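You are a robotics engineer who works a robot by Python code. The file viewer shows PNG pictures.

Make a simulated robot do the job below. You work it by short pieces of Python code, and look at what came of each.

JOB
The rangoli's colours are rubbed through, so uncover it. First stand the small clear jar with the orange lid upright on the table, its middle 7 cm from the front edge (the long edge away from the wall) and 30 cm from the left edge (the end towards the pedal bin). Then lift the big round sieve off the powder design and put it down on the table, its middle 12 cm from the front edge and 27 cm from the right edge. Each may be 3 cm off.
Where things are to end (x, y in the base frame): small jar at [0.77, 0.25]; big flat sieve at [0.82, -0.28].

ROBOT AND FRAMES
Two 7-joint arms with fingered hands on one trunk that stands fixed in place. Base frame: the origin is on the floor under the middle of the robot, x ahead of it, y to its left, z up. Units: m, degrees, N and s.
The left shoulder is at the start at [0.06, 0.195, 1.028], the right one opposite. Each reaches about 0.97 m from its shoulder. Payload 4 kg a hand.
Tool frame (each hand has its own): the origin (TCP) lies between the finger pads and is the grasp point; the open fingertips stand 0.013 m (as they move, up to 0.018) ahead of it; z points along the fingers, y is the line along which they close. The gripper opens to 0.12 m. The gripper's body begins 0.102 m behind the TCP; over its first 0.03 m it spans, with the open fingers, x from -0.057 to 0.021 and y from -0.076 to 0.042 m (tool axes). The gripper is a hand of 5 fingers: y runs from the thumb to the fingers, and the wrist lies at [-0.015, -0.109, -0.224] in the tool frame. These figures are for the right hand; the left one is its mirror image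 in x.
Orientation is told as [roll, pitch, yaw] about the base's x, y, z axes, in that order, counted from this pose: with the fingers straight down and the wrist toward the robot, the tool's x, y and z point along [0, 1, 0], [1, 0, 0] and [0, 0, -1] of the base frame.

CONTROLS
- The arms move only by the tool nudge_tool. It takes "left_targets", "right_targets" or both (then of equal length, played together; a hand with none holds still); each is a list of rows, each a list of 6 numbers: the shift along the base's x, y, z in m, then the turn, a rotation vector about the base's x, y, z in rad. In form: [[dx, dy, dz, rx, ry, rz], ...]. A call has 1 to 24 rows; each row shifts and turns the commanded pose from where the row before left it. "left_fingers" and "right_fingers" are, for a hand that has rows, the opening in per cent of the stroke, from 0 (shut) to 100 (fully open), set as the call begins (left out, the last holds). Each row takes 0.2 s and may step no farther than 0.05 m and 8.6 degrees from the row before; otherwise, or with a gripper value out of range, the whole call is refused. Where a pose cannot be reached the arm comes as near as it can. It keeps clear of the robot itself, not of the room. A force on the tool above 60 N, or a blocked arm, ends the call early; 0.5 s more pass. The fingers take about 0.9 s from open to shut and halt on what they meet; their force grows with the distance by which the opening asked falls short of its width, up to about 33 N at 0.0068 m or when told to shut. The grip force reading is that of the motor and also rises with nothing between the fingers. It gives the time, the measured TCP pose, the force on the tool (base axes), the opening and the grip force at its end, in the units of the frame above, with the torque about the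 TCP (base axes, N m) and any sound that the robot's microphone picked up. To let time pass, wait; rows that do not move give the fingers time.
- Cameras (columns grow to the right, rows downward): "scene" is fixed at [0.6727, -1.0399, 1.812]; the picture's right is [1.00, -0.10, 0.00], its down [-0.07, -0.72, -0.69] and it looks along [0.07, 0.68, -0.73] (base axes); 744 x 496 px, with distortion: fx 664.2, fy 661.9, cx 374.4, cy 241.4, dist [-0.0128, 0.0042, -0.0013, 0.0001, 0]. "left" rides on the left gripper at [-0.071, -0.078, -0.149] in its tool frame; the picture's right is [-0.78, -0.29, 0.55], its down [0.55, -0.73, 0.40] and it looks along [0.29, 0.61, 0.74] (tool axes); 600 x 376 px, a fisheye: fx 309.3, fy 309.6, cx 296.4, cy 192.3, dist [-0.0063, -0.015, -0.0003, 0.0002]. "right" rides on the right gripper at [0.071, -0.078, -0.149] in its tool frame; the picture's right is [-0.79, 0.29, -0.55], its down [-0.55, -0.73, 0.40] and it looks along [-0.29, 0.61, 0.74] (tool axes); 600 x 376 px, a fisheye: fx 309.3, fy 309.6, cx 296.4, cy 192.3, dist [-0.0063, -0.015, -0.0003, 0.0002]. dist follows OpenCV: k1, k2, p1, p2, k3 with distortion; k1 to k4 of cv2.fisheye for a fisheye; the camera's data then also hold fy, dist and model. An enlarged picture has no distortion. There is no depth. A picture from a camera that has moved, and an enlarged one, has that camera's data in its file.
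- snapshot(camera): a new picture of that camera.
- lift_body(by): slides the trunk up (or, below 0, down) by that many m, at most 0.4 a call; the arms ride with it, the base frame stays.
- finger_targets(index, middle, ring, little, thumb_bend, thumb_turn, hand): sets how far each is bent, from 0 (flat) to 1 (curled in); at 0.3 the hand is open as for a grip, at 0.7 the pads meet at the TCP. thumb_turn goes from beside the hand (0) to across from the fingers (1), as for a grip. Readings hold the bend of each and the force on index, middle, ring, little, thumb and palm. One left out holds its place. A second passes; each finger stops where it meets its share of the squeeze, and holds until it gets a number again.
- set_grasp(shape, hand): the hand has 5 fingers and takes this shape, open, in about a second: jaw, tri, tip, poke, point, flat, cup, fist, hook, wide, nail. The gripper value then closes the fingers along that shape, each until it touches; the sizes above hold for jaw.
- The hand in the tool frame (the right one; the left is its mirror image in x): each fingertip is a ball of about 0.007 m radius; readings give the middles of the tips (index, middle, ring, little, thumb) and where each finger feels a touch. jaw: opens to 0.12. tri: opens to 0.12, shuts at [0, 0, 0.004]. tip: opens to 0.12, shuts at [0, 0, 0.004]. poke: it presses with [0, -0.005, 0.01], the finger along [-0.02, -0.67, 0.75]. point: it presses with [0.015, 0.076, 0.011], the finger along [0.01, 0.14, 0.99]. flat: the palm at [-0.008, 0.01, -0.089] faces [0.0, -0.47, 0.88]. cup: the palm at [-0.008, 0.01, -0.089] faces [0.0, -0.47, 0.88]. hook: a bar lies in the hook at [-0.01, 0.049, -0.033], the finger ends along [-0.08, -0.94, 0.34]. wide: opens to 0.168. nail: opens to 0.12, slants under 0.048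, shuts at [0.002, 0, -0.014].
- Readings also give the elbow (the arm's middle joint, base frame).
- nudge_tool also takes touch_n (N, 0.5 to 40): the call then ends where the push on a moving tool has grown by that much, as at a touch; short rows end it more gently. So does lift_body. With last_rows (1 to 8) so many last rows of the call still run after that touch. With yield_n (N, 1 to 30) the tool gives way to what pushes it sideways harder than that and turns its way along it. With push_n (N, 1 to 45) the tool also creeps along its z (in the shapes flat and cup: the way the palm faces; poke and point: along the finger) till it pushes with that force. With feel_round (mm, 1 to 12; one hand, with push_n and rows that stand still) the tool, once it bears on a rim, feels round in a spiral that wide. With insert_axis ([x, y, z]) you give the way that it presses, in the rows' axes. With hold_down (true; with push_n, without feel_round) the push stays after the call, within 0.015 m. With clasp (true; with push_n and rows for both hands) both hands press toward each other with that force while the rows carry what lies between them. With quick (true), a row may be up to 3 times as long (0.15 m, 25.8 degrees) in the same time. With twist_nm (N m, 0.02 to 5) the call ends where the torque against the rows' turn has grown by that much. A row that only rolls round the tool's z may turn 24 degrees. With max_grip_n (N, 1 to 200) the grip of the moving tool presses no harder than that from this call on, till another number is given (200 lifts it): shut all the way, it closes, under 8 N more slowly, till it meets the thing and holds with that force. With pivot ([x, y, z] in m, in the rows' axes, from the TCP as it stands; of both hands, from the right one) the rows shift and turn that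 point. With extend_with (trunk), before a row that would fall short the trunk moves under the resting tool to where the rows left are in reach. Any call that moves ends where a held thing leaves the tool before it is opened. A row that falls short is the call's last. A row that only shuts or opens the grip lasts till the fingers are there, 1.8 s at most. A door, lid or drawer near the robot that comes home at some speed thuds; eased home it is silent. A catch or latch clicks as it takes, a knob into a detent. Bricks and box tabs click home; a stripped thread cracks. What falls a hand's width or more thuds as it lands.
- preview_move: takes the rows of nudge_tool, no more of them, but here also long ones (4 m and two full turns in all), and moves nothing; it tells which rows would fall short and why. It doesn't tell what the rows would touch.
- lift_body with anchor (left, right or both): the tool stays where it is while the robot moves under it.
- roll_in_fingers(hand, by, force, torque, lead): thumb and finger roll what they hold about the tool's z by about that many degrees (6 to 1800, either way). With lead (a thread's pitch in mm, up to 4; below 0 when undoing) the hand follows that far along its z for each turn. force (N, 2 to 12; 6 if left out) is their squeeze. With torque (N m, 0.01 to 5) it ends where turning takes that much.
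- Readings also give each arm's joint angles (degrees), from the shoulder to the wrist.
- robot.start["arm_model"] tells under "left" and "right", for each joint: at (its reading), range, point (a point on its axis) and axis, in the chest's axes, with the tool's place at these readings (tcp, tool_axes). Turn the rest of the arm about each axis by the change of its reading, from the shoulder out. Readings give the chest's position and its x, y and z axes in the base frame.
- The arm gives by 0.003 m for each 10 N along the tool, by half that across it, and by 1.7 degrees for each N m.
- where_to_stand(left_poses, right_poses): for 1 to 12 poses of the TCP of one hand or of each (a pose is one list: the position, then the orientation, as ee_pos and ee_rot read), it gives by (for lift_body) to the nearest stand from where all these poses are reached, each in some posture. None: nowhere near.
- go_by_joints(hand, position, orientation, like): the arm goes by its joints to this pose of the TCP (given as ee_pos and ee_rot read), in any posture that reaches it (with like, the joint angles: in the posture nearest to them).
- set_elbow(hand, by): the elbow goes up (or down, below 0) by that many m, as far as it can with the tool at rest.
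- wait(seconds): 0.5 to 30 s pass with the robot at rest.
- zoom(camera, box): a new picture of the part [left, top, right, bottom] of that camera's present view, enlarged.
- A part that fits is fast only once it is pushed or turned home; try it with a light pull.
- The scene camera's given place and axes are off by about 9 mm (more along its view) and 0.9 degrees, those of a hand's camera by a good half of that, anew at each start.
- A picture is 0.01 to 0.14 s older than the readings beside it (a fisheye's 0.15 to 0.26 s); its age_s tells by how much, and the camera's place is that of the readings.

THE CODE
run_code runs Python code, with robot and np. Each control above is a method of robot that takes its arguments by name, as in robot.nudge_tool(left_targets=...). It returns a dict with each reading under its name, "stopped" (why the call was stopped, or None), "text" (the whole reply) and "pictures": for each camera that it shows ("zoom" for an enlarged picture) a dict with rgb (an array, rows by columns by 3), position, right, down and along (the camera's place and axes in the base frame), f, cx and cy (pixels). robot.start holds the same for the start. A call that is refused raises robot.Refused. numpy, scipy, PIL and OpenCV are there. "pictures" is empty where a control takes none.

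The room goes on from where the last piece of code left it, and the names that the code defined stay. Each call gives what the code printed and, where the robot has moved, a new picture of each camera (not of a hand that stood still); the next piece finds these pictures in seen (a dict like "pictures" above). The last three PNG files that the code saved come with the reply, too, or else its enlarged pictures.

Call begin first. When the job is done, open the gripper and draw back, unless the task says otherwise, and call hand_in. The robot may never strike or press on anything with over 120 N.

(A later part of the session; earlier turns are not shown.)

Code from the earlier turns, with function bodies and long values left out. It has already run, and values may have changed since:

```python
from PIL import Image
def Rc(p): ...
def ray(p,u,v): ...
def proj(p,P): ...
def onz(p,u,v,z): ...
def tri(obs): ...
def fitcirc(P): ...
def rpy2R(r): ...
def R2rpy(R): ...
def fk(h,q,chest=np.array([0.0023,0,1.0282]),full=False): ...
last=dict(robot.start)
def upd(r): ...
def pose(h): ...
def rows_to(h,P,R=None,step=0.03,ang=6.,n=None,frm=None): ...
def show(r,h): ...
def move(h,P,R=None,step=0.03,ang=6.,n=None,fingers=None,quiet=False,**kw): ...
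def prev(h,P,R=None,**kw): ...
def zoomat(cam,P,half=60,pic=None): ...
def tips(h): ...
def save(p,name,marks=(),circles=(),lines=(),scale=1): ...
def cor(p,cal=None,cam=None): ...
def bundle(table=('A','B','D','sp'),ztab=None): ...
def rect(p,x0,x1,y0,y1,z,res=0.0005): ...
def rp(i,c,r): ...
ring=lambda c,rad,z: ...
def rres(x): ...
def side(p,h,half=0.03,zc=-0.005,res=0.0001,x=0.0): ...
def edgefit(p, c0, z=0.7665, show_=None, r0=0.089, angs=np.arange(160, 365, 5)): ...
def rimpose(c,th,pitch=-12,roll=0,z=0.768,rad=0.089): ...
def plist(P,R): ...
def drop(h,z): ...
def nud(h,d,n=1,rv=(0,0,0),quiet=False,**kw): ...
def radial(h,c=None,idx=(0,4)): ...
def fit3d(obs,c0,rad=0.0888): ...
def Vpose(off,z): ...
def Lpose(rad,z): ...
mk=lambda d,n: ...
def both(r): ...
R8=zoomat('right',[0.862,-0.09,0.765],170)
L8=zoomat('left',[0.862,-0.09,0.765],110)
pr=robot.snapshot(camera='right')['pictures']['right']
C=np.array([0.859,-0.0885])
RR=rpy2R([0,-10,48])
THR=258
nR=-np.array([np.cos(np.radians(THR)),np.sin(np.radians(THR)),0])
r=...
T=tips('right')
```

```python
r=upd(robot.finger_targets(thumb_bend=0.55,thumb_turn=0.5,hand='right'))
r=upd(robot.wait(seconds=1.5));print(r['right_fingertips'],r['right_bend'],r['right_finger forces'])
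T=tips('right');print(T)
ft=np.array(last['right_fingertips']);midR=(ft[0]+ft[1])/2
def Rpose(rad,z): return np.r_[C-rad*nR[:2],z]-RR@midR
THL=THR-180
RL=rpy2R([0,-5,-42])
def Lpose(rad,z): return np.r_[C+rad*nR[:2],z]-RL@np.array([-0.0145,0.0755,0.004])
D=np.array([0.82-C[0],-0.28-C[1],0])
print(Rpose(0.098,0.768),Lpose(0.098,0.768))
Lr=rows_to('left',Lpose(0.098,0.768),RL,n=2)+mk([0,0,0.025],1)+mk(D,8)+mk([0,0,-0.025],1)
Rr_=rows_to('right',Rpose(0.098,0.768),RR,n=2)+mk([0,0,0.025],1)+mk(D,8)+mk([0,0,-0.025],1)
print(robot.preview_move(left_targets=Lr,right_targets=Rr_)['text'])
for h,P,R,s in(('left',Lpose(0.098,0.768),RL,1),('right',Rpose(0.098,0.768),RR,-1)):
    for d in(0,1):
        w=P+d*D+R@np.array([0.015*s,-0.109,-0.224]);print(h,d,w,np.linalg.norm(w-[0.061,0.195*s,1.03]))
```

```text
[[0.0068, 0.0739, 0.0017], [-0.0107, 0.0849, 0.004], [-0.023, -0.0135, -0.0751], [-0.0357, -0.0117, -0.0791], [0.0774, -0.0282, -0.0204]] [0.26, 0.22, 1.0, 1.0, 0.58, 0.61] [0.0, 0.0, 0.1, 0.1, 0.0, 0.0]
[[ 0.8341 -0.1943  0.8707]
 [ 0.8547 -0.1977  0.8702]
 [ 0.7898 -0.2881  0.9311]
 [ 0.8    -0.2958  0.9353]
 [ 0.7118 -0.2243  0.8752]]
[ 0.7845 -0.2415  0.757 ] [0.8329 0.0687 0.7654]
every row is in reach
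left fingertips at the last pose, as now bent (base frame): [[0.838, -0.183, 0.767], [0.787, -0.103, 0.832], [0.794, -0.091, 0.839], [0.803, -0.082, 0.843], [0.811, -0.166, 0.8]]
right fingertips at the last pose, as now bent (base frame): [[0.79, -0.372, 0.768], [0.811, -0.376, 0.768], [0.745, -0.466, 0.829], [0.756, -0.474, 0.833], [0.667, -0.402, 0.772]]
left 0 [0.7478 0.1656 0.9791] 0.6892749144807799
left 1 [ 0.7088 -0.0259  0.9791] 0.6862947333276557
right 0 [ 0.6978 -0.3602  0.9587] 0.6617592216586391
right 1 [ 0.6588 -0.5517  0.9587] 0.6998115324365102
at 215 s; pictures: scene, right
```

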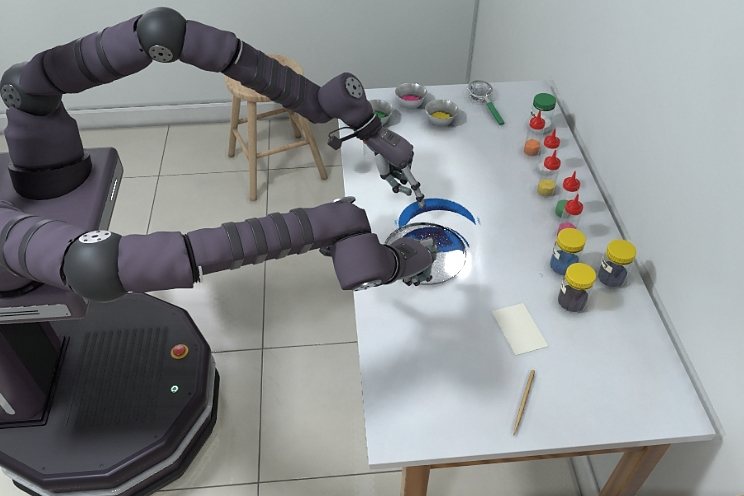

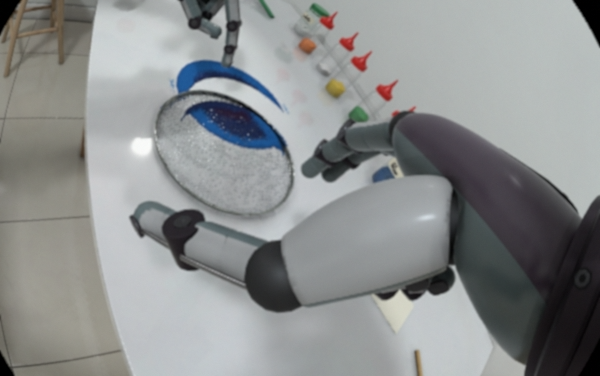

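```python
r=upd(robot.finger_targets(thumb_turn=0.38,hand='right'))
r=upd(robot.wait(seconds=0.8));print(r['right_fingertips'][4],tips('right')[:,2])
r=move('left',Lpose(0.105,0.80),RL,step=0.008,ang=3)
r=move('right',Rpose(0.108,0.81),RR,step=0.01)
r=move('right',Rpose(0.107,0.78),RR,step=0.006,touch_n=2);print(radial('right',idx=(0,1,4)))
r=nud('right',[0,0,-0.018],n=22,touch_n=1.5)
def both(r):
    for h,ix in(('left',(0,)),('right',(0,1))):
        T=tips(h)[list(ix)]
        print(h,r[h+'_ee_pos'],r[h+'_ee_rot'],'F',r.get(h+'_mean force',r[h+'_force']),'ff',r[h+'_finger forces'],'tips',[r[h+'_fingertips'][i] for i in ix],'touch',[(r.get(h+'_touch') or [None]*5)[i] for i in ix],'base',np.round(T,4).tolist(),'rad',np.linalg.norm(T[:,:2]-C,axis=1))
    print('stopped',r['stopped'],'t',r['t'],'chest',r['chest position'])
r=upd(robot.wait(seconds=0.8));both(r)
b=zoomat('right',tips('right')[0],45);a=zoomat('left',tips('right')[0],25)
```

```text
[0.0958, -0.023, -0.0369] [0.8707 0.8702 0.9311 0.9353 0.8925]
left stopped: None | ee_pos=[0.8323, 0.0758, 0.7951] ee_rot=[0.1, -5.0, -42.1] force=[0.5, -0.6, 0.0] wrist_torque=[-0.03, -0.02, -0.01] finger_gap=0.0001 grip_force=0.0 finger forces=[0.0, 0.0, 0.1, 0.0, 0.0, 0.0] joint angles=[-17.2, 72.8, -43.3, 59.3, -101.5, -43.3, 88.8] chest [0.0024, -0.0014, 1.0328]
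right stopped: None | ee_pos=[0.783, -0.2508, 0.7999] ee_rot=[-0.3, -9.7, 48.3] force=[-1.2, -0.2, 0.5] wrist_torque=[0.02, 0.0, 0.02] finger_gap=0.1213 grip_force=0.1 finger forces=[0.1, 0.0, 0.0, 0.1, 0.1, 0.0] joint angles=[37.2, 65.3, 56.2, 66.5, -40.4, 40.0, -45.3] chest [0.0029, -0.0012, 1.0304]
right stopped: None | ee_pos=[0.7824, -0.2494, 0.7683] ee_rot=[0.1, -10.1, 47.8] force=[0.4, 1.6, -0.5] wrist_torque=[-0.02, 0.03, -0.05] finger_gap=0.1213 grip_force=0.0 finger forces=[0.1, 0.1, 0.0, 0.0, 0.1, 0.1] joint angles=[37.7, 67.8, 55.2, 66.3, -40.5, 37.7, -46.4] chest [0.003, -0.0012, 1.0304]
[[0.1073 0.7796]
 [0.1063 0.7792]
 [0.2047 0.8008]]
right stopped: stopped in row 20 (right hand): the force on the tool changed by as much as was asked; the commanded pose now lies on the row's line, as far along as the tool got | ee_pos=[0.7834, -0.2489, 0.7551] ee_rot=[0.1, -10.4, 47.7] force=[-0.2, 0.3, 1.4] wrist_torque=[0.06, -0.08, -0.01] finger_gap=0.1213 grip_force=1.2 finger forces=[0.7, 1.0, 0.0, 0.0, 0.0, 0.0] joint angles=[37.8, 69.1, 55.1, 65.7, -40.6, 37.0, -47.4] chest [0.0028, -0.0012, 1.0304]
    right_touch [[0.0057, 0.0729, 0.0091], [-0.0114, 0.0845, 0.0106], None, None, None]
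left [0.8323, 0.0757, 0.7951] [0.1, -5.1, -42.1] F [0.11, -0.16, -0.01] ff [0.0, 0.0, 0.1, 0.0, 0.0, 0.1] tips [[-0.0151, 0.0752, 0.0051]] touch [None] base [[0.8781, 0.014, 0.7967]] rad [0.1042]
right [0.7837, -0.2499, 0.7554] [0.0, -10.2, 47.9] F [-0.01, -0.09, 1.31] ff [0.8, 0.4, 0.1, 0.0, 0.1, 0.0] tips [[0.0057, 0.075, 0.003], [-0.011, 0.0853, 0.0038]] touch [[0.0058, 0.0736, 0.0089], [-0.0109, 0.0844, 0.0106]] base [[0.8293, -0.1909, 0.7657], [0.8486, -0.1945, 0.7668]] rad [0.1066 0.1065]
stopped None t 227.7 chest [0.0028, -0.0012, 1.0304]
at 228 s; pictures: scene, right, left, 429_zoom.png, 431_zoom.png
```

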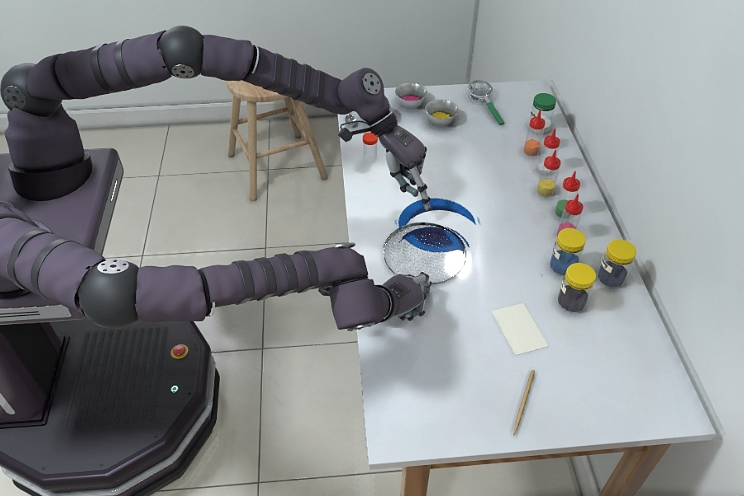

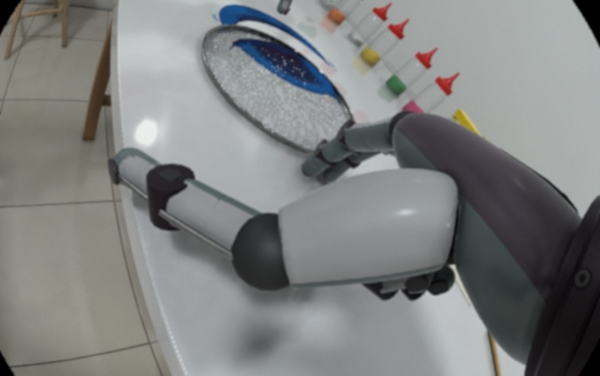

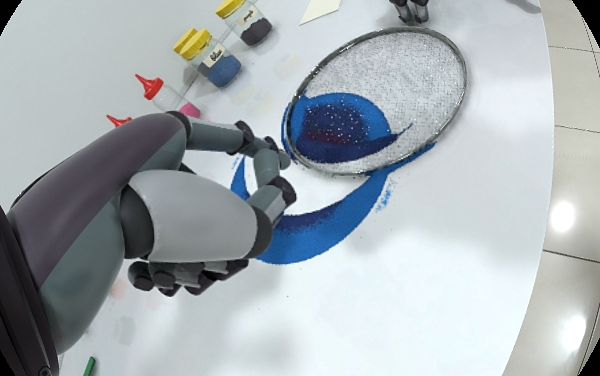

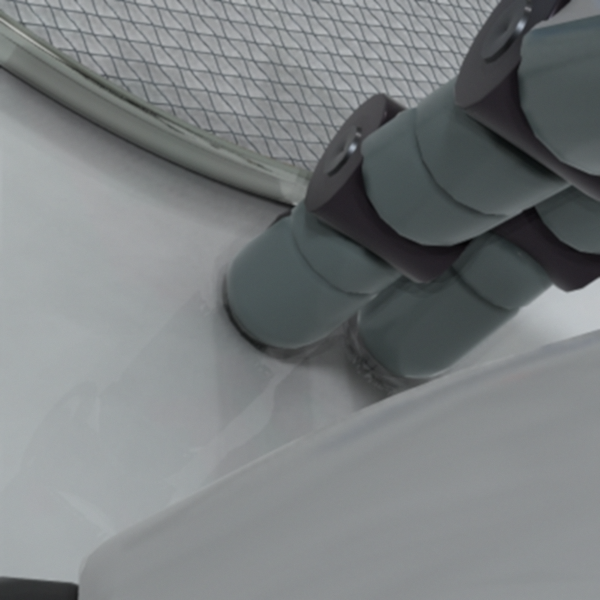

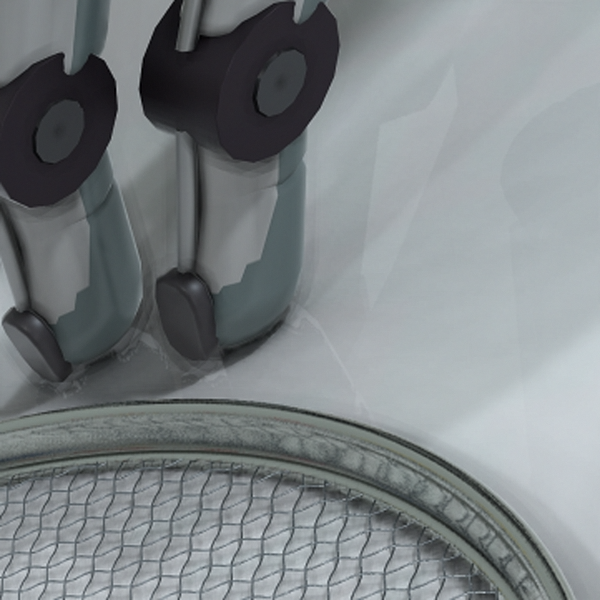

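```python
q=cor(a)
for nm,(u,v,z) in dict(nail_i=(205,357,0.7635),nail_m=(58,380,0.7635),rim_i=(215,399,0.7675),rim_m=(70,408,0.7675)).items():
    P=onz(q,u,v,z);print(nm,P,np.linalg.norm(P[:2]-C))
r=nud('left',[0,0,-0.018],n=5,touch_n=2,quiet=True)
r=nud('left',[0,0,-0.018],n=22,touch_n=1.5,quiet=True)
r=upd(robot.wait(seconds=0.8));both(r)
b=zoomat('right',tips('left')[0],25);a=zoomat('left',tips('left')[0],40);c=zoomat('scene',tips('left')[0],25)
```

```text
nail_i [ 0.8312 -0.1848  0.7635] 0.10026305431036624
nail_m [ 0.8499 -0.1886  0.7635] 0.10047015098143706
rim_i [ 0.825  -0.1706  0.7675] 0.08883589030300144
rim_m [ 0.8434 -0.1763  0.7675] 0.08916007717015817
left [0.8319, 0.0766, 0.7626] [0.1, -5.3, -42.2] F [-0.03, -0.37, 0.91] ff [1.2, 0.1, 0.0, 0.1, 0.1, 0.0] tips [[-0.0149, 0.0748, 0.0045]] touch [[-0.015, 0.0748, 0.0105]] base [[0.8774, 0.0153, 0.765]] rad [0.1054]
right [0.7814, -0.2483, 0.7564] [0.1, -10.5, 47.8] F [0.1, 0.0, 0.29] ff [0.0, 0.0, 0.0, 0.1, 0.1, 0.0] tips [[0.0073, 0.0743, 0.0018], [-0.0124, 0.084, 0.0042]] touch [None, None] base [[0.8253, -0.189, 0.7682], [0.8466, -0.1949, 0.7676]] rad [0.106  0.1071]
stopped None t 236.0 chest [0.0029, -0.0012, 1.0304]
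at 236 s; pictures: scene, left, 437_zoom.png, 439_zoom.png, 441_zoom.png
```

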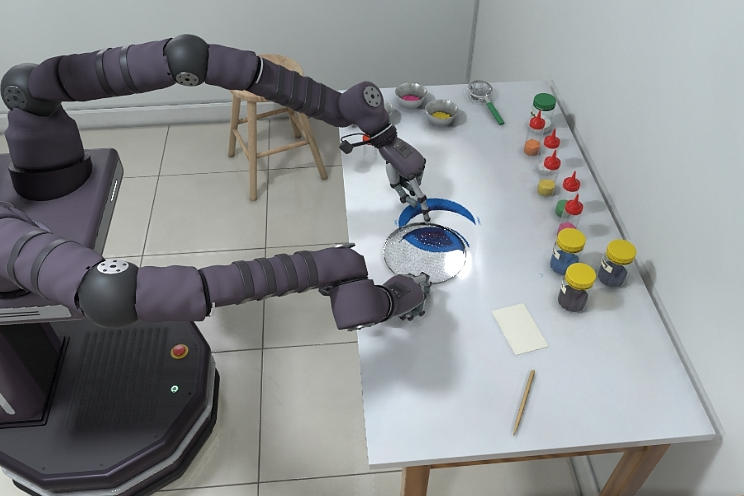

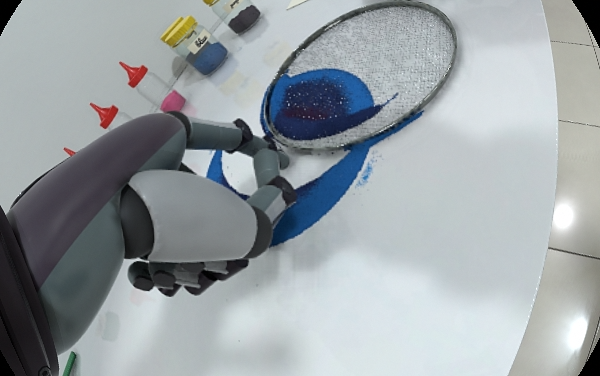

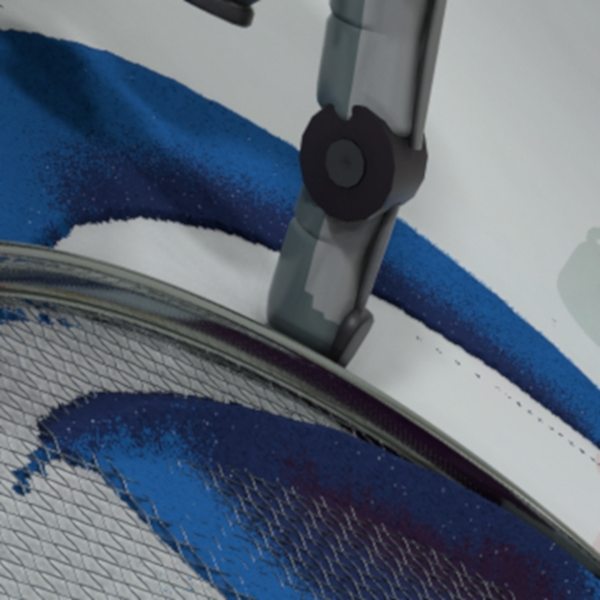

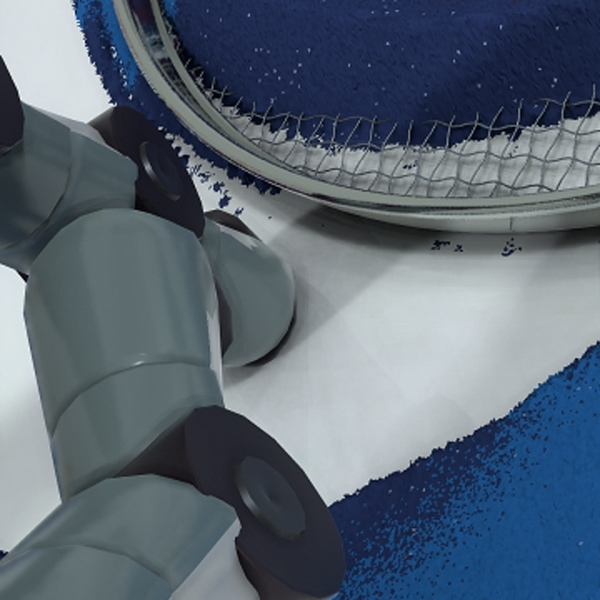

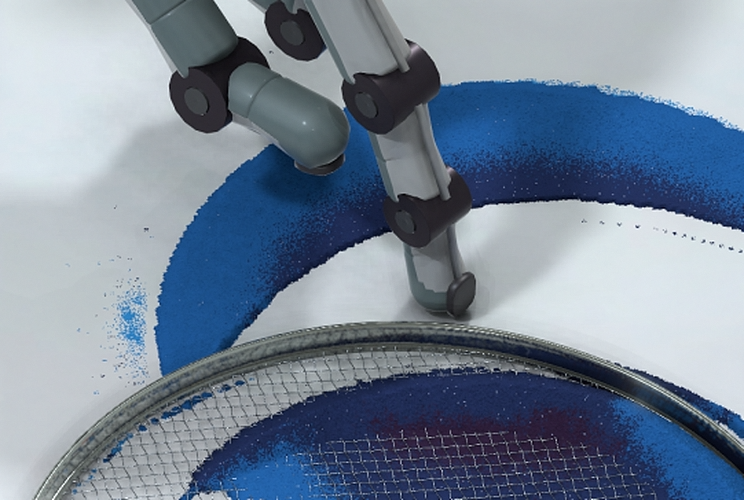

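```python
def row(d): return list(map(float,np.r_[d,0,0,0]))
tR=np.array([nR[1],-nR[0],0])
def two(dl,dr,n=1,hold=3,**kw):
    return upd(robot.nudge_tool(left_targets=[row(np.array(dl)/n)]*n+[[0]*6]*hold,right_targets=[row(np.array(dr)/n)]*n+[[0]*6]*hold,**kw))
r=two([0,0,0.0004],[0,0,0],hold=0)
r=two(-nR*0.006-tR*0.002,nR*0.007,n=7);both(r)
for i in range(5):
    fl=np.dot(r['left_mean force'],nR);fr=-np.dot(r['right_mean force'],nR)
    print('squeeze',round(fl,2),round(fr,2))
    if min(fl,fr)>0.9: break
    r=two(-nR*0.0007,nR*0.0007,n=1,hold=4)
both(r)
b=zoomat('right',tips('right')[0],45);a=zoomat('left',tips('left')[0],40);c=zoomat('scene',[0.859,-0.0885,0.765],50)
```

```text
left [0.8292, 0.0695, 0.7644] [0.1, -5.1, -42.1] F [-0.33, 0.26, 0.17] ff [0.0, 0.0, 0.0, 0.1, 0.1, 0.0] tips [[-0.0149, 0.0748, 0.0045]] touch [None] base [[0.8748, 0.0082, 0.7665]] rad [0.098]
right [0.7846, -0.2426, 0.7564] [0.1, -10.5, 47.8] F [0.12, -0.06, 0.08] ff [0.1, 0.1, 0.1, 0.1, 0.1, 0.0] tips [[0.0068, 0.0739, 0.0031], [-0.0122, 0.0842, 0.0039]] touch [None, None] base [[0.8287, -0.1838, 0.7668], [0.8497, -0.1889, 0.7679]] rad [0.1    0.1009]
stopped None t 238.6 chest [0.0029, -0.0012, 1.0304]
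squeeze 0.19 0.03
squeeze 0.3 0.06
squeeze 0.3 -0.08
squeeze 0.08 -0.07
squeeze 0.37 0.27
left [0.8277, 0.0667, 0.7649] [0.1, -5.1, -42.0] F [0.31, 0.81, 0.25] ff [0.9, 0.0, 0.1, 0.0, 0.1, 0.0] tips [[-0.0134, 0.0755, 0.0037]] touch [[-0.0187, 0.0785, 0.0067]] base [[0.8749, 0.0062, 0.7679]] rad [0.096]
right [0.7845, -0.2407, 0.7548] [0.1, -10.5, 47.8] F [-0.55, -0.51, 0.74] ff [0.6, 0.3, 0.0, 0.0, 0.0, 0.0] tips [[0.0066, 0.074, 0.0018], [-0.012, 0.0838, 0.0048]] touch [[0.0102, 0.0785, 0.006], [-0.0098, 0.0872, 0.0086]] base [[0.8287, -0.1821, 0.7665], [0.8493, -0.1871, 0.7653]] rad [0.0984 0.099 ]
stopped None t 244.3 chest [0.0029, -0.0012, 1.0304]
at 244 s; pictures: scene, right, left, 451_zoom.png, 453_zoom.png, 455_zoom.png
```

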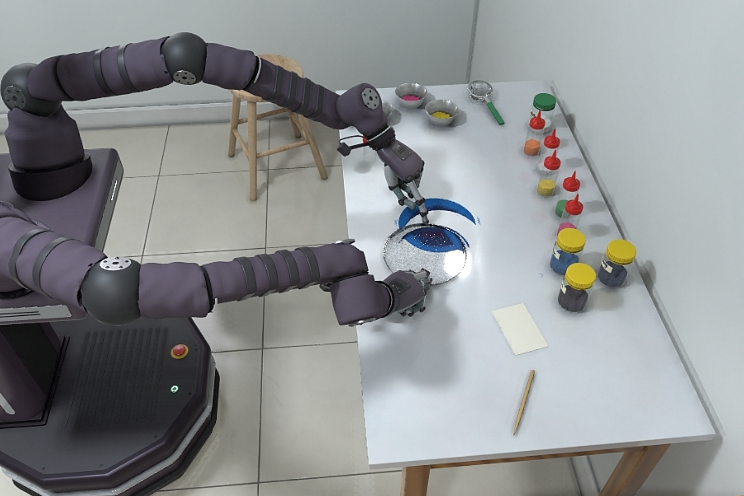

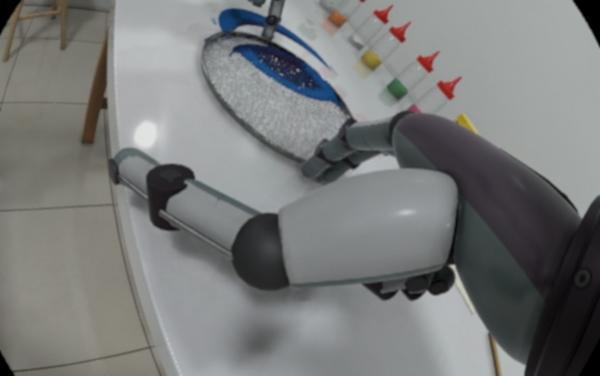

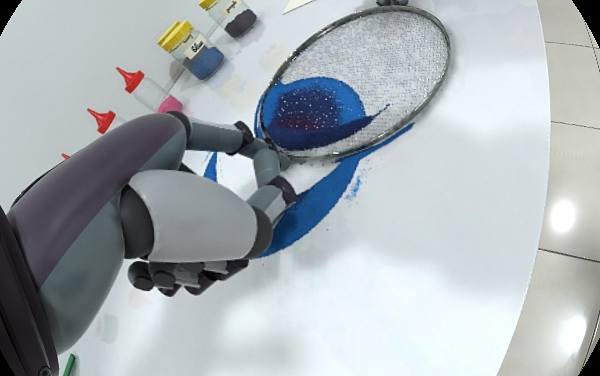

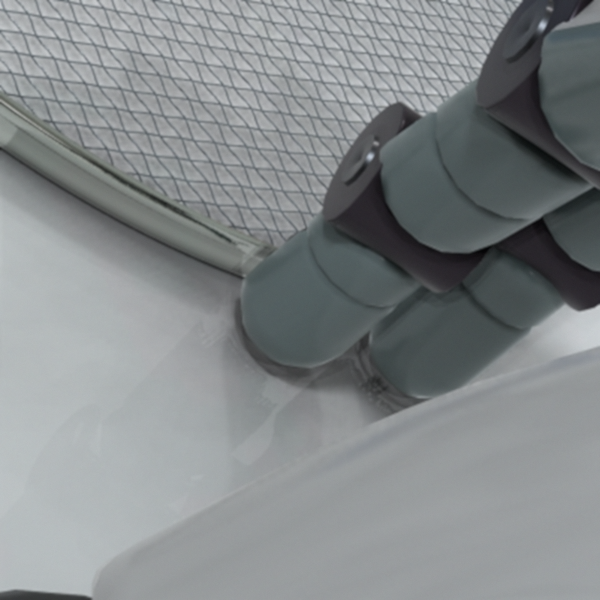

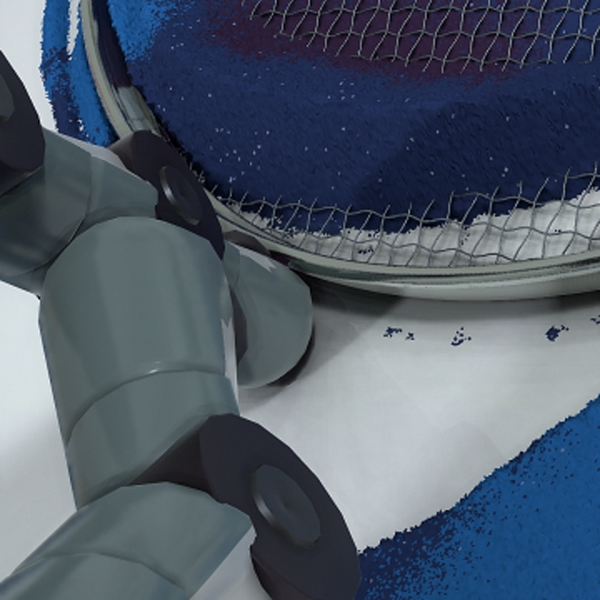

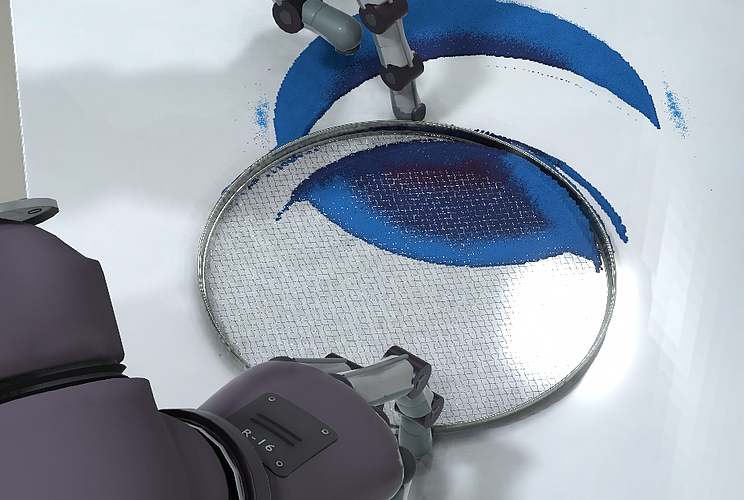

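```python
for i in range(4):
    r=two([0,0,-0.0007],[0,0,0],hold=4)
    print(r['left_mean force'],r['left_ee_pos'],r['right_mean force'])
    if r['left_mean force'][2]>0.8: break
both(r)
for i in range(7):
    r=two(-nR*0.0006,nR*0.0006,n=1,hold=4)
    fl=np.dot(r['left_mean force'],nR);fr=-np.dot(r['right_mean force'],nR)
    print('squeeze',round(fl,2),round(fr,2),r['left_mean force'],r['right_mean force'],r['right_finger forces'][:2])
    if (fl+fr)/2>4.5: break
both(r)
```

```text
[0.23, 1.43, 0.27] [0.8277, 0.0668, 0.7649] [-0.05, -1.6, 0.46]
[-0.03, 1.23, 0.94] [0.8278, 0.0676, 0.7632] [-0.41, -1.17, 0.82]
left [0.8278, 0.0676, 0.7632] [0.1, -5.1, -42.1] F [-0.03, 1.23, 0.94] ff [0.7, 0.1, 0.0, 0.0, 0.0, 0.0] tips [[-0.0151, 0.0747, 0.0034]] touch [[-0.0175, 0.0764, 0.0078]] base [[0.8731, 0.0063, 0.7664]] rad [0.0959]
right [0.7843, -0.2407, 0.7556] [0.1, -10.6, 47.8] F [-0.41, -1.17, 0.82] ff [1.2, 0.7, 0.0, 0.0, 0.0, 0.0] tips [[0.006, 0.0708, 0.0039], [-0.0146, 0.0845, 0.0055]] touch [[0.0058, 0.0698, 0.0105], [-0.0134, 0.0857, 0.0108]] base [[0.8271, -0.1846, 0.7648], [0.8516, -0.1882, 0.7657]] rad [0.1012 0.1   ]
stopped None t 247.7 chest [0.0028, -0.0011, 1.0304]
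squeeze 2.59 2.36 [0.22, 2.6, 1.92] [-0.1, -2.39, 1.18] [1.0, 3.1]
squeeze 1.68 0.86 [0.47, 1.62, 0.98] [0.01, -0.88, 5.96] [0.3, 4.5]
squeeze 0.05 0.81 [0.22, 0.0, 1.51] [-0.38, -0.75, 5.99] [2.9, 3.1]
squeeze 0.63 2.1 [-0.07, 0.66, 2.19] [-1.1, -1.91, 6.06] [3.4, 2.7]
squeeze 2.26 1.79 [0.41, 2.22, 2.37] [-0.73, -1.67, 5.9] [0.4, 5.2]
squeeze 1.01 -0.59 [0.02, 1.03, 1.88] [0.45, 0.51, 4.91] [2.0, 0.3]
squeeze -0.7 0.14 [0.2, -0.76, 1.7] [-0.25, -0.09, 0.92] [1.2, 0.5]
left [0.8279, 0.0634, 0.7637] [0.0, -5.3, -42.1] F [0.2, -0.76, 1.7] ff [1.4, 0.0, 0.0, 0.1, 0.0, 0.0] tips [[-0.0141, 0.0749, 0.0035]] touch [[-0.0137, 0.0753, 0.0104]] base [[0.874, 0.0027, 0.7671]] rad [0.0924]
right [0.7856, -0.235, 0.7559] [0.1, -10.5, 47.7] F [-0.25, -0.09, 0.92] ff [1.2, 0.5, 0.0, 0.0, 0.0, 0.0] tips [[0.0061, 0.0726, 0.0027], [-0.011, 0.0842, 0.0043]] touch [[0.0054, 0.0725, 0.0074], [-0.0116, 0.0833, 0.0104]] base [[0.8295, -0.1777, 0.7665], [0.85, -0.1806, 0.767]] rad [0.094  0.0925]
stopped None t 259.3 chest [0.0031, -0.0004, 1.0309]
at 259 s; pictures: scene, right, left
```

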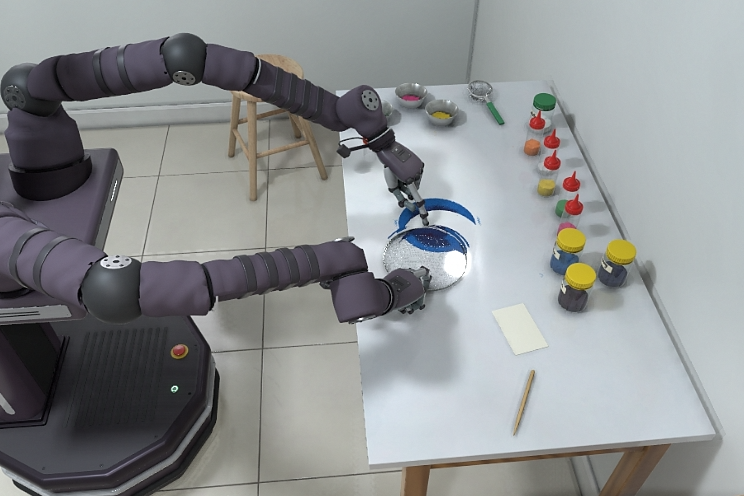

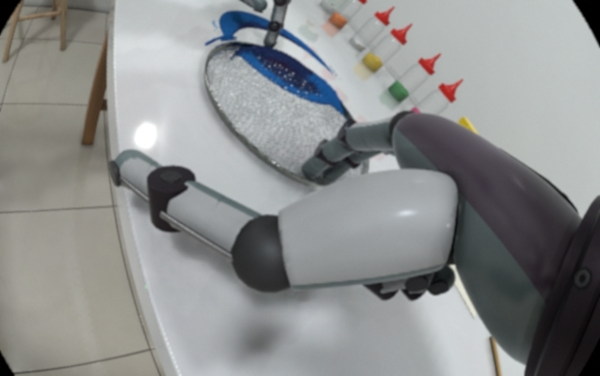

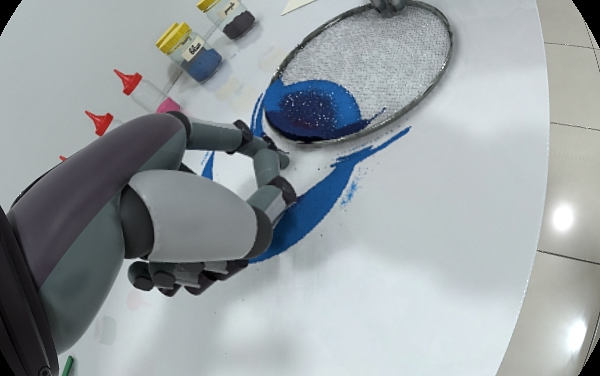

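```python
a0=zoomat('right',tips('right')[0],45)
r=two([0,0,0.012],[0,0,0.012],n=6,hold=0)
if r['stopped']: r=two([0,0,0.008],[0,0,0.008],n=4,hold=0)
r=two([0,0,0.035],[0,0,0.035],n=6,hold=0);both(r)
S9=zoomat('scene',[0.86,-0.08,0.765],60);L9=zoomat('left',[0.858,-0.10,0.765],115)
for p in (L9,S9): print(edgefit(cor(p),[0.857,-0.102],z=0.7645,angs=np.r_[120:230:5,290:350:5]))
Image.fromarray(rect(cor(L9),0.75,1.03,-0.22,0.12,0.762,0.0005)).save('a.png');Image.fromarray(a0['rgb']).save('b.png');Image.fromarray(S9['rgb']).save('c.png')
```

```text
left [0.8271, 0.0611, 0.8092] [0.1, -5.0, -42.1] F [-0.1, -0.5, -0.4] ff [0.0, 0.0, 0.1, 0.0, 0.0, 0.0] tips [[-0.0141, 0.0749, 0.0035]] touch [None] base [[0.8732, 0.0004, 0.8122]] rad [0.09]
right [0.785, -0.2346, 0.8018] [0.1, -10.2, 47.8] F [1.6, -0.4, -0.1] ff [0.1, 0.1, 0.1, 0.1, 0.0, 0.0] tips [[0.0077, 0.0746, 0.002], [-0.011, 0.0842, 0.0043]] touch [None, None] base [[0.8288, -0.1748, 0.8131], [0.8493, -0.18, 0.8125]] rad [0.0914 0.092 ]
stopped None t 262.7 chest [0.0022, -0.0001, 1.0298]
(array([ 0.8577, -0.1026]), np.float64(0.08742129535784436), np.float64(0.0003373048918112424))
(array([ 0.8596, -0.1034]), np.float64(0.08870493221070569), np.float64(0.0027477947553728567))
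at 263 s; pictures: scene, right, left, a.png, b.png, c.png
```

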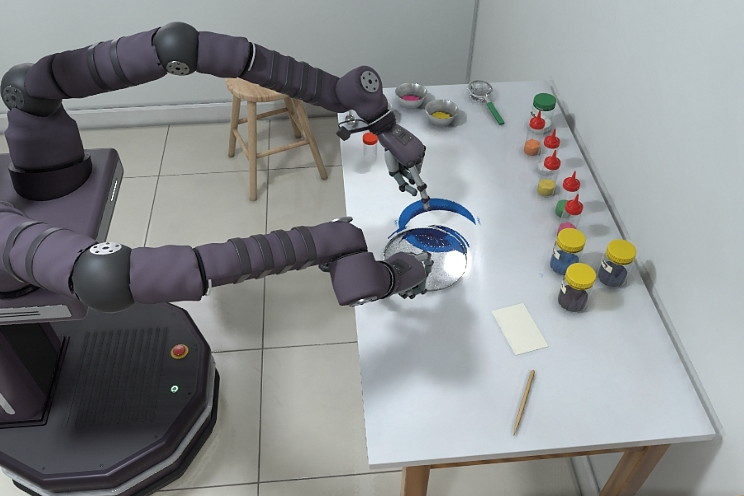

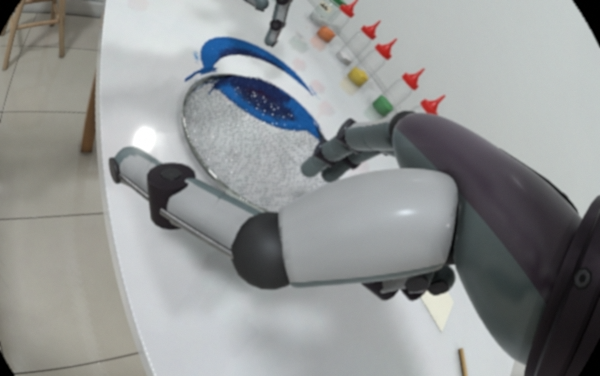

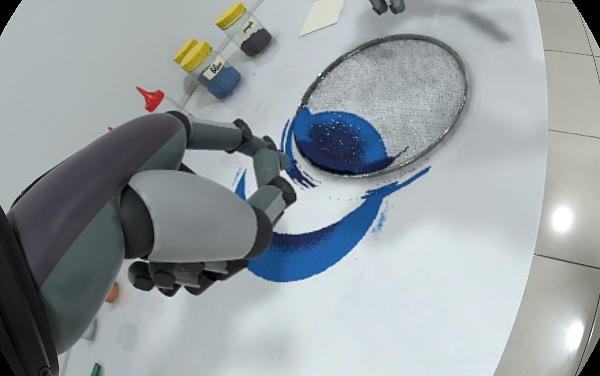

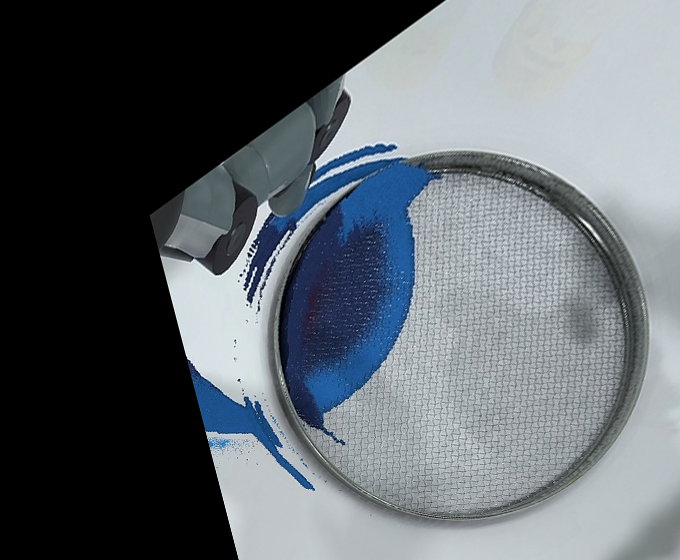

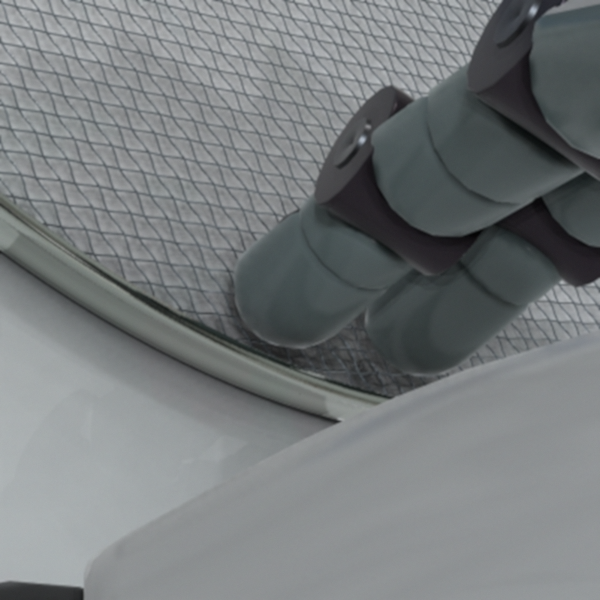

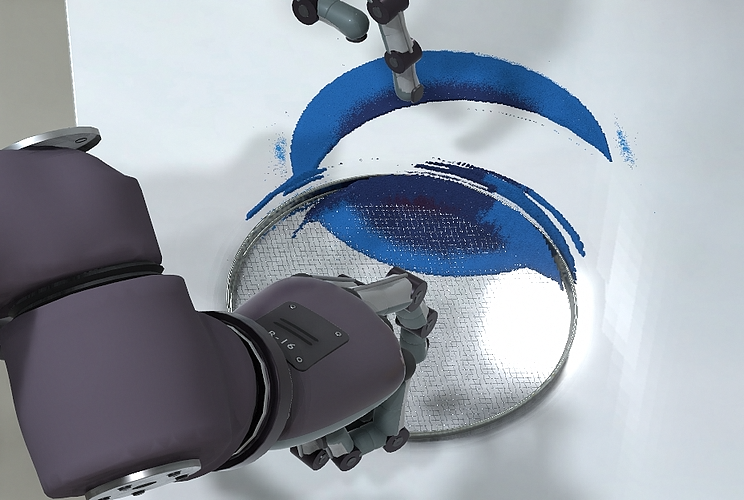

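```python
C=np.array([0.8577,-0.1026])
r=move('left',[0.77,0.02,0.87],[0,-5,-15],step=0.012,ang=4)
r=move('right',[0.76,-0.24,0.87],[0,-20,40],step=0.012,ang=4)
r=upd(robot.set_grasp(shape='tri',hand='right'));r=upd(robot.set_grasp(shape='nail',hand='left'))
r=upd(robot.nudge_tool(left_targets=[[0]*6]*6,right_targets=[[0]*6]*6,left_fingers=9,right_fingers=25,max_grip_n=200))
print(r['left_fingertips'],r['right_fingertips'])
THB=218;uB=np.array([np.cos(np.radians(THB-180)),np.sin(np.radians(THB-180)),0])
PB=np.r_[C,0]-uB*0.078
def path(h,poses,frm=None):
    rows=[];frm=frm or pose(h)
    for P,R in poses:
        R=rpy2R(R) if np.ndim(R)==1 else R
        rows+=rows_to(h,P,R,n=2,frm=frm);frm=(np.array(P),R)
    return rows
ps=[(PB-uB*0.03+[0,0,0.83],[0,-65,38]),(PB+[0,0,0.785],[0,-65,38]),(PB+[0,0,0.82],[0,-90,38]),(PB+[0,0,0.86],[0,-95,38]),(PB+[-0.038,-0.177,0.86],[0,-95,38]),(PB+[-0.038,-0.177,0.78],[0,-65,38])]
print(robot.preview_move(right_targets=path('right',ps))['text'])
print(robot.where_to_stand(right_poses=[plist(np.array(P),rpy2R(R)) for P,R in ps])['text'])
```

```text
left stopped: None | ee_pos=[0.7712, 0.0232, 0.8694] ee_rot=[-0.1, -5.2, -14.7] force=[0.3, 0.1, 0.4] wrist_torque=[0.01, 0.03, 0.01] finger_gap=0.1142 grip_force=0.1 finger forces=[0.0, 0.0, 0.0, 0.1, 0.1, 0.1] joint angles=[-41.3, 59.2, -48.1, 89.2, -95.6, -18.3, 106.0] chest [0.0019, -0.0004, 1.0298]
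right stopped: None | ee_pos=[0.7582, -0.2406, 0.8697] ee_rot=[-0.2, -20.1, 40.1] force=[0.0, 0.6, -0.1] wrist_torque=[-0.02, 0.0, 0.04] finger_gap=0.1209 grip_force=0.0 finger forces=[0.0, 0.1, 0.1, 0.1, 0.0, 0.0] joint angles=[44.8, 51.9, 56.3, 86.1, -32.3, 21.5, -38.7] chest [0.0024, -0.0015, 1.0307]
[[-0.0022, 0.0126, -0.0125], [0.0087, -0.0078, -0.0553], [0.0241, -0.0098, -0.0649], [0.037, -0.0108, -0.0734], [-0.002, -0.0137, -0.0142]] [[0.0081, 0.0218, 0.0051], [-0.0089, 0.0223, 0.0053], [-0.0237, -0.0095, -0.0661], [-0.037, -0.0112, -0.0734], [0.0006, -0.0227, 0.0038]]
every row is in reach
right fingertips at the last pose, as now bent (base frame): [[0.765, -0.313, 0.8], [0.776, -0.326, 0.8], [0.724, -0.386, 0.801], [0.726, -0.4, 0.803], [0.755, -0.331, 0.759]]
code63:18: UserWarning: Gimbal lock detected. Setting third angle to zero since it is not possible to uniquely determine all angles.
  print(robot.where_to_stand(right_poses=[plist(np.array(P),rpy2R(R)) for P,R in ps])['text'])
by: -0.3
at 272 s; pictures: scene, right, left
```

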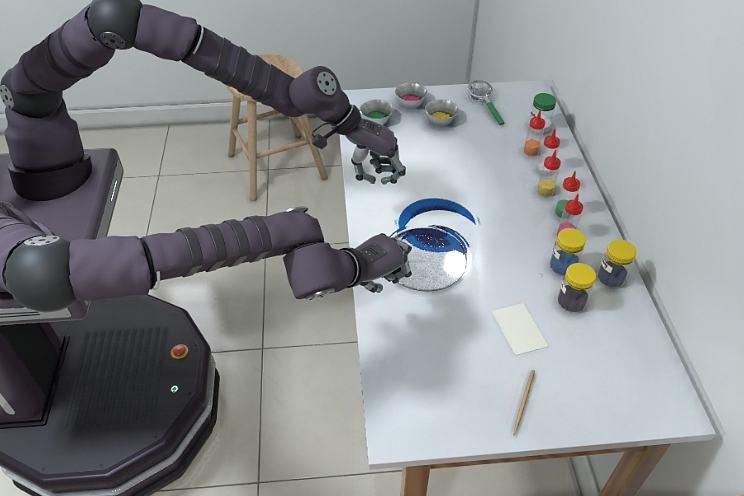

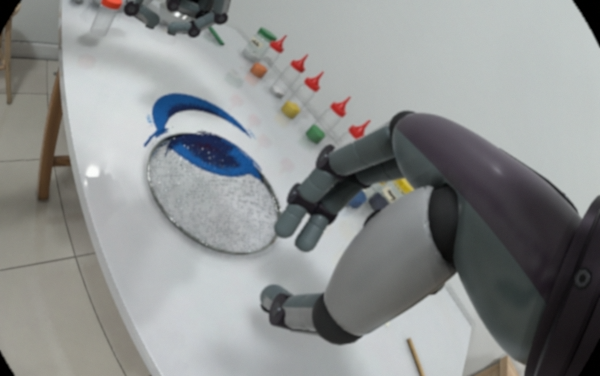

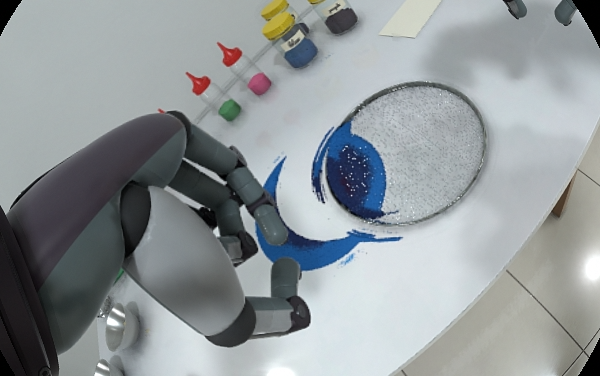

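```python
import warnings;warnings.filterwarnings('ignore')
r=upd(robot.lift_body(by=-0.15,anchor='both'));show(r,'left');show(r,'right')
r=move('right',[0.74,-0.22,0.86],[0,-65,38],step=0.012,ang=4);print(r['right_elbow'])
ps=[(PB+[0,0,0.785],[0,-65,38]),(PB+[0,0,0.82],[0,-89,38]),(PB+[0,0,0.86],[0,-100,38]),(PB+[-0.038,-0.177,0.86],[0,-100,38]),(PB+[-0.038,-0.177,0.78],[0,-65,38])]
print(robot.preview_move(right_targets=path('right',ps))['text'])
c=zoomat('scene',[0.68,-0.27,0.85],110)
```

```text
left stopped: None | ee_pos=[0.7709, 0.0227, 0.8698] ee_rot=[0.0, -5.2, -14.8] force=[-0.1, 0.1, -1.2] wrist_torque=[-0.02, -0.03, 0.0] finger_gap=0.0101 grip_force=0.0 finger forces=[0.1, 0.0, 0.1, 0.1, 0.1, 0.0] joint angles=[-50.0, 57.2, -69.0, 78.2, -116.3, -39.3, 133.5] chest [0.002, -0.0015, 0.8809]
right stopped: None | ee_pos=[0.7592, -0.2397, 0.8719] ee_rot=[-0.1, -20.0, 40.2] force=[-0.1, 0.2, 0.2] wrist_torque=[0.02, 0.02, 0.02] finger_gap=0.0286 grip_force=0.0 finger forces=[0.0, 0.1, 0.0, 0.0, 0.0, 0.0] joint angles=[42.2, 42.6, 63.4, 78.7, -30.2, 35.6, -32.3] chest [0.002, -0.0015, 0.8809]
right stopped: None | ee_pos=[0.7393, -0.2214, 0.8603] ee_rot=[-0.1, -64.9, 37.9] force=[0.3, 0.8, 1.1] wrist_torque=[0.02, 0.0, 0.01] finger_gap=0.0286 grip_force=0.1 finger forces=[0.1, 0.0, 0.0, 0.1, 0.0, 0.0] joint angles=[70.7, 81.4, 96.9, 102.9, -30.0, 8.2, -65.7] chest [0.0018, -0.0017, 0.8809]
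[0.2099, -0.5104, 0.8265]
every row is in reach
right fingertips at the last pose, as now bent (base frame): [[0.765, -0.313, 0.797], [0.776, -0.326, 0.797], [0.724, -0.386, 0.797], [0.726, -0.4, 0.799], [0.755, -0.331, 0.756]]
at 278 s; pictures: scene, right, 488_zoom.png
```

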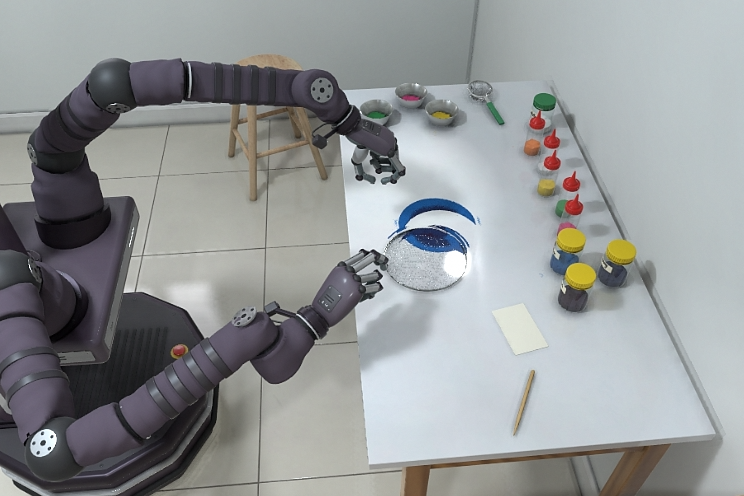

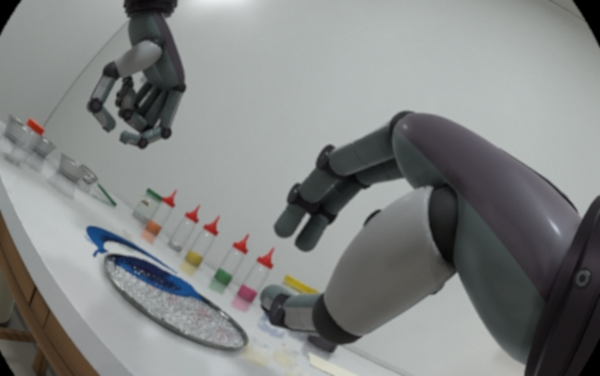

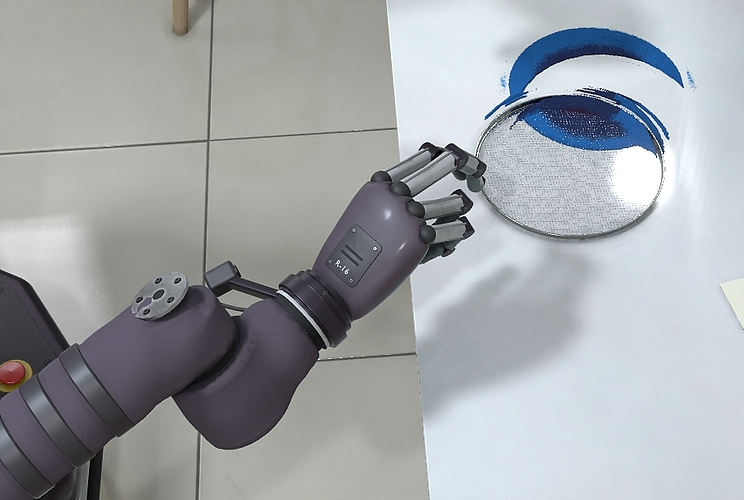

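```python
q=cor(c);P,R=pose('right')
W=P+R@np.array([-0.015,-0.109,-0.224]);print('wrist',W,proj(q,W))
for u,v in ((320,350),(300,400),(265,440),(350,325),(175,400)):
    print((u,v),[onz(q,u,v,z)[:2] for z in (0.83,0.86)])
print('shift to grip',PB[:2]-P[:2])
print('edge',[onz(q,u,v,0.761) for u,v in((386,5),(409,290),(428,495))])
a=zoomat('left',W,90)
```

```text
wrist [ 0.5517 -0.386   0.8566] [[222.7225 384.1524]]
(320, 350) [array([ 0.6242, -0.342 ]), array([ 0.6255, -0.3634])]
(300, 400) [array([ 0.6078, -0.3872]), array([ 0.6096, -0.4072])]
(265, 440) [array([ 0.5811, -0.4204]), array([ 0.5837, -0.4394])]
(350, 325) [array([ 0.6486, -0.3198]), array([ 0.6492, -0.3419])]
(175, 400) [array([ 0.5125, -0.3793]), array([ 0.5172, -0.3995])]
shift to grip [0.0569 0.0708]
edge [array([0.7005, 0.1382, 0.761 ]), array([ 0.7001, -0.2358,  0.761 ]), array([ 0.7018, -0.437 ,  0.761 ])]
Traceback (most recent call last):
  File "code65", line 8, in <module>
    a=zoomat('left',W,90)
  File "code5", line 37, in zoomat
    z=robot.zoom(camera=cam,box=box)['pictures']['zoom'];z['cam']=cam
      ~~~~~~~~~~^^^^^^^^^^^^^^^^^^^^
Refused: -22 is not a number from 0 to 600
at 278 s; pictures: none, as the robot has not moved
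```

```python
THB=205;uB=np.array([np.cos(np.radians(THB-180)),np.sin(np.radians(THB-180)),0])
PB=np.r_[C,0]-uB*0.078
r=move('right',PB-uB*0.04+[0,0,0.85],[0,-65,25],step=0.01,ang=3)
r=upd(robot.lift_body(by=0.13,anchor='both'));show(r,'left');show(r,'right');print(r['right_elbow'])
r=move('right',PB-uB*0.04+[0,0,0.85],[0,-80,25],step=0.01,ang=3);print(r['right_elbow'])
r=move('right',PB-uB*0.04+[0,0,0.865],[0,-95,25],step=0.01,ang=3);print(r['right_elbow'])
c=zoomat('scene',[0.66,-0.2,0.83],110)
```

```text
right stopped: None | ee_pos=[0.752, -0.1523, 0.8496] ee_rot=[1.3, -65.2, 23.7] force=[-0.5, -0.4, 0.2] wrist_torque=[0.0, 0.01, -0.04] finger_gap=0.0286 grip_force=0.0 finger forces=[0.0, 0.1, 0.1, 0.0, 0.0, 0.0] joint angles=[62.7, 71.6, 84.4, 112.6, -21.0, -25.2, -70.0] chest [0.0019, -0.0015, 0.8809]
left stopped: None | ee_pos=[0.7701, 0.0222, 0.8678] ee_rot=[0.0, -5.1, -14.9] force=[0.2, -0.1, 0.0] wrist_torque=[-0.02, 0.0, 0.05] finger_gap=0.0101 grip_force=0.0 finger forces=[0.1, 0.0, 0.0, 0.1, 0.0, 0.0] joint angles=[-42.9, 58.8, -51.6, 88.2, -100.7, -21.2, 112.0] chest [0.0018, -0.002, 1.0094]
right stopped: None | ee_pos=[0.7519, -0.1521, 0.8491] ee_rot=[1.2, -65.1, 23.8] force=[0.2, 0.2, -0.5] wrist_torque=[0.01, 0.02, 0.03] finger_gap=0.0286 grip_force=0.1 finger forces=[0.1, 0.0, 0.0, 0.1, 0.1, 0.0] joint angles=[66.9, 92.0, 80.0, 110.2, -40.8, -20.5, -71.5] chest [0.0018, -0.002, 1.0094]
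[0.2282, -0.4779, 0.8866]
right stopped: None | ee_pos=[0.7503, -0.1539, 0.8497] ee_rot=[-0.9, -80.0, 25.6] force=[-0.8, 0.4, 1.0] wrist_torque=[0.0, -0.01, 0.01] finger_gap=0.0286 grip_force=0.1 finger forces=[0.0, 0.1, 0.0, 0.1, 0.0, 0.0] joint angles=[70.9, 118.0, 83.7, 106.4, -103.8, -15.6, -34.8] chest [0.0023, -0.0007, 1.0106]
[0.195, -0.4027, 0.7543]
right stopped: None | ee_pos=[0.7515, -0.1515, 0.8659] ee_rot=[-176.4, -85.0, -158.4] force=[-0.7, -0.3, 0.2] wrist_torque=[0.0, -0.01, 0.0] finger_gap=0.0287 grip_force=0.2 finger forces=[0.0, 0.1, 0.0, 0.0, 0.0, 0.0] joint angles=[63.5, 107.4, 69.9, 96.2, -109.8, -48.4, -22.5] chest [0.0024, -0.0008, 1.0111]
[0.2399, -0.4187, 0.8039]
at 286 s; pictures: scene, right, 496_zoom.png
```

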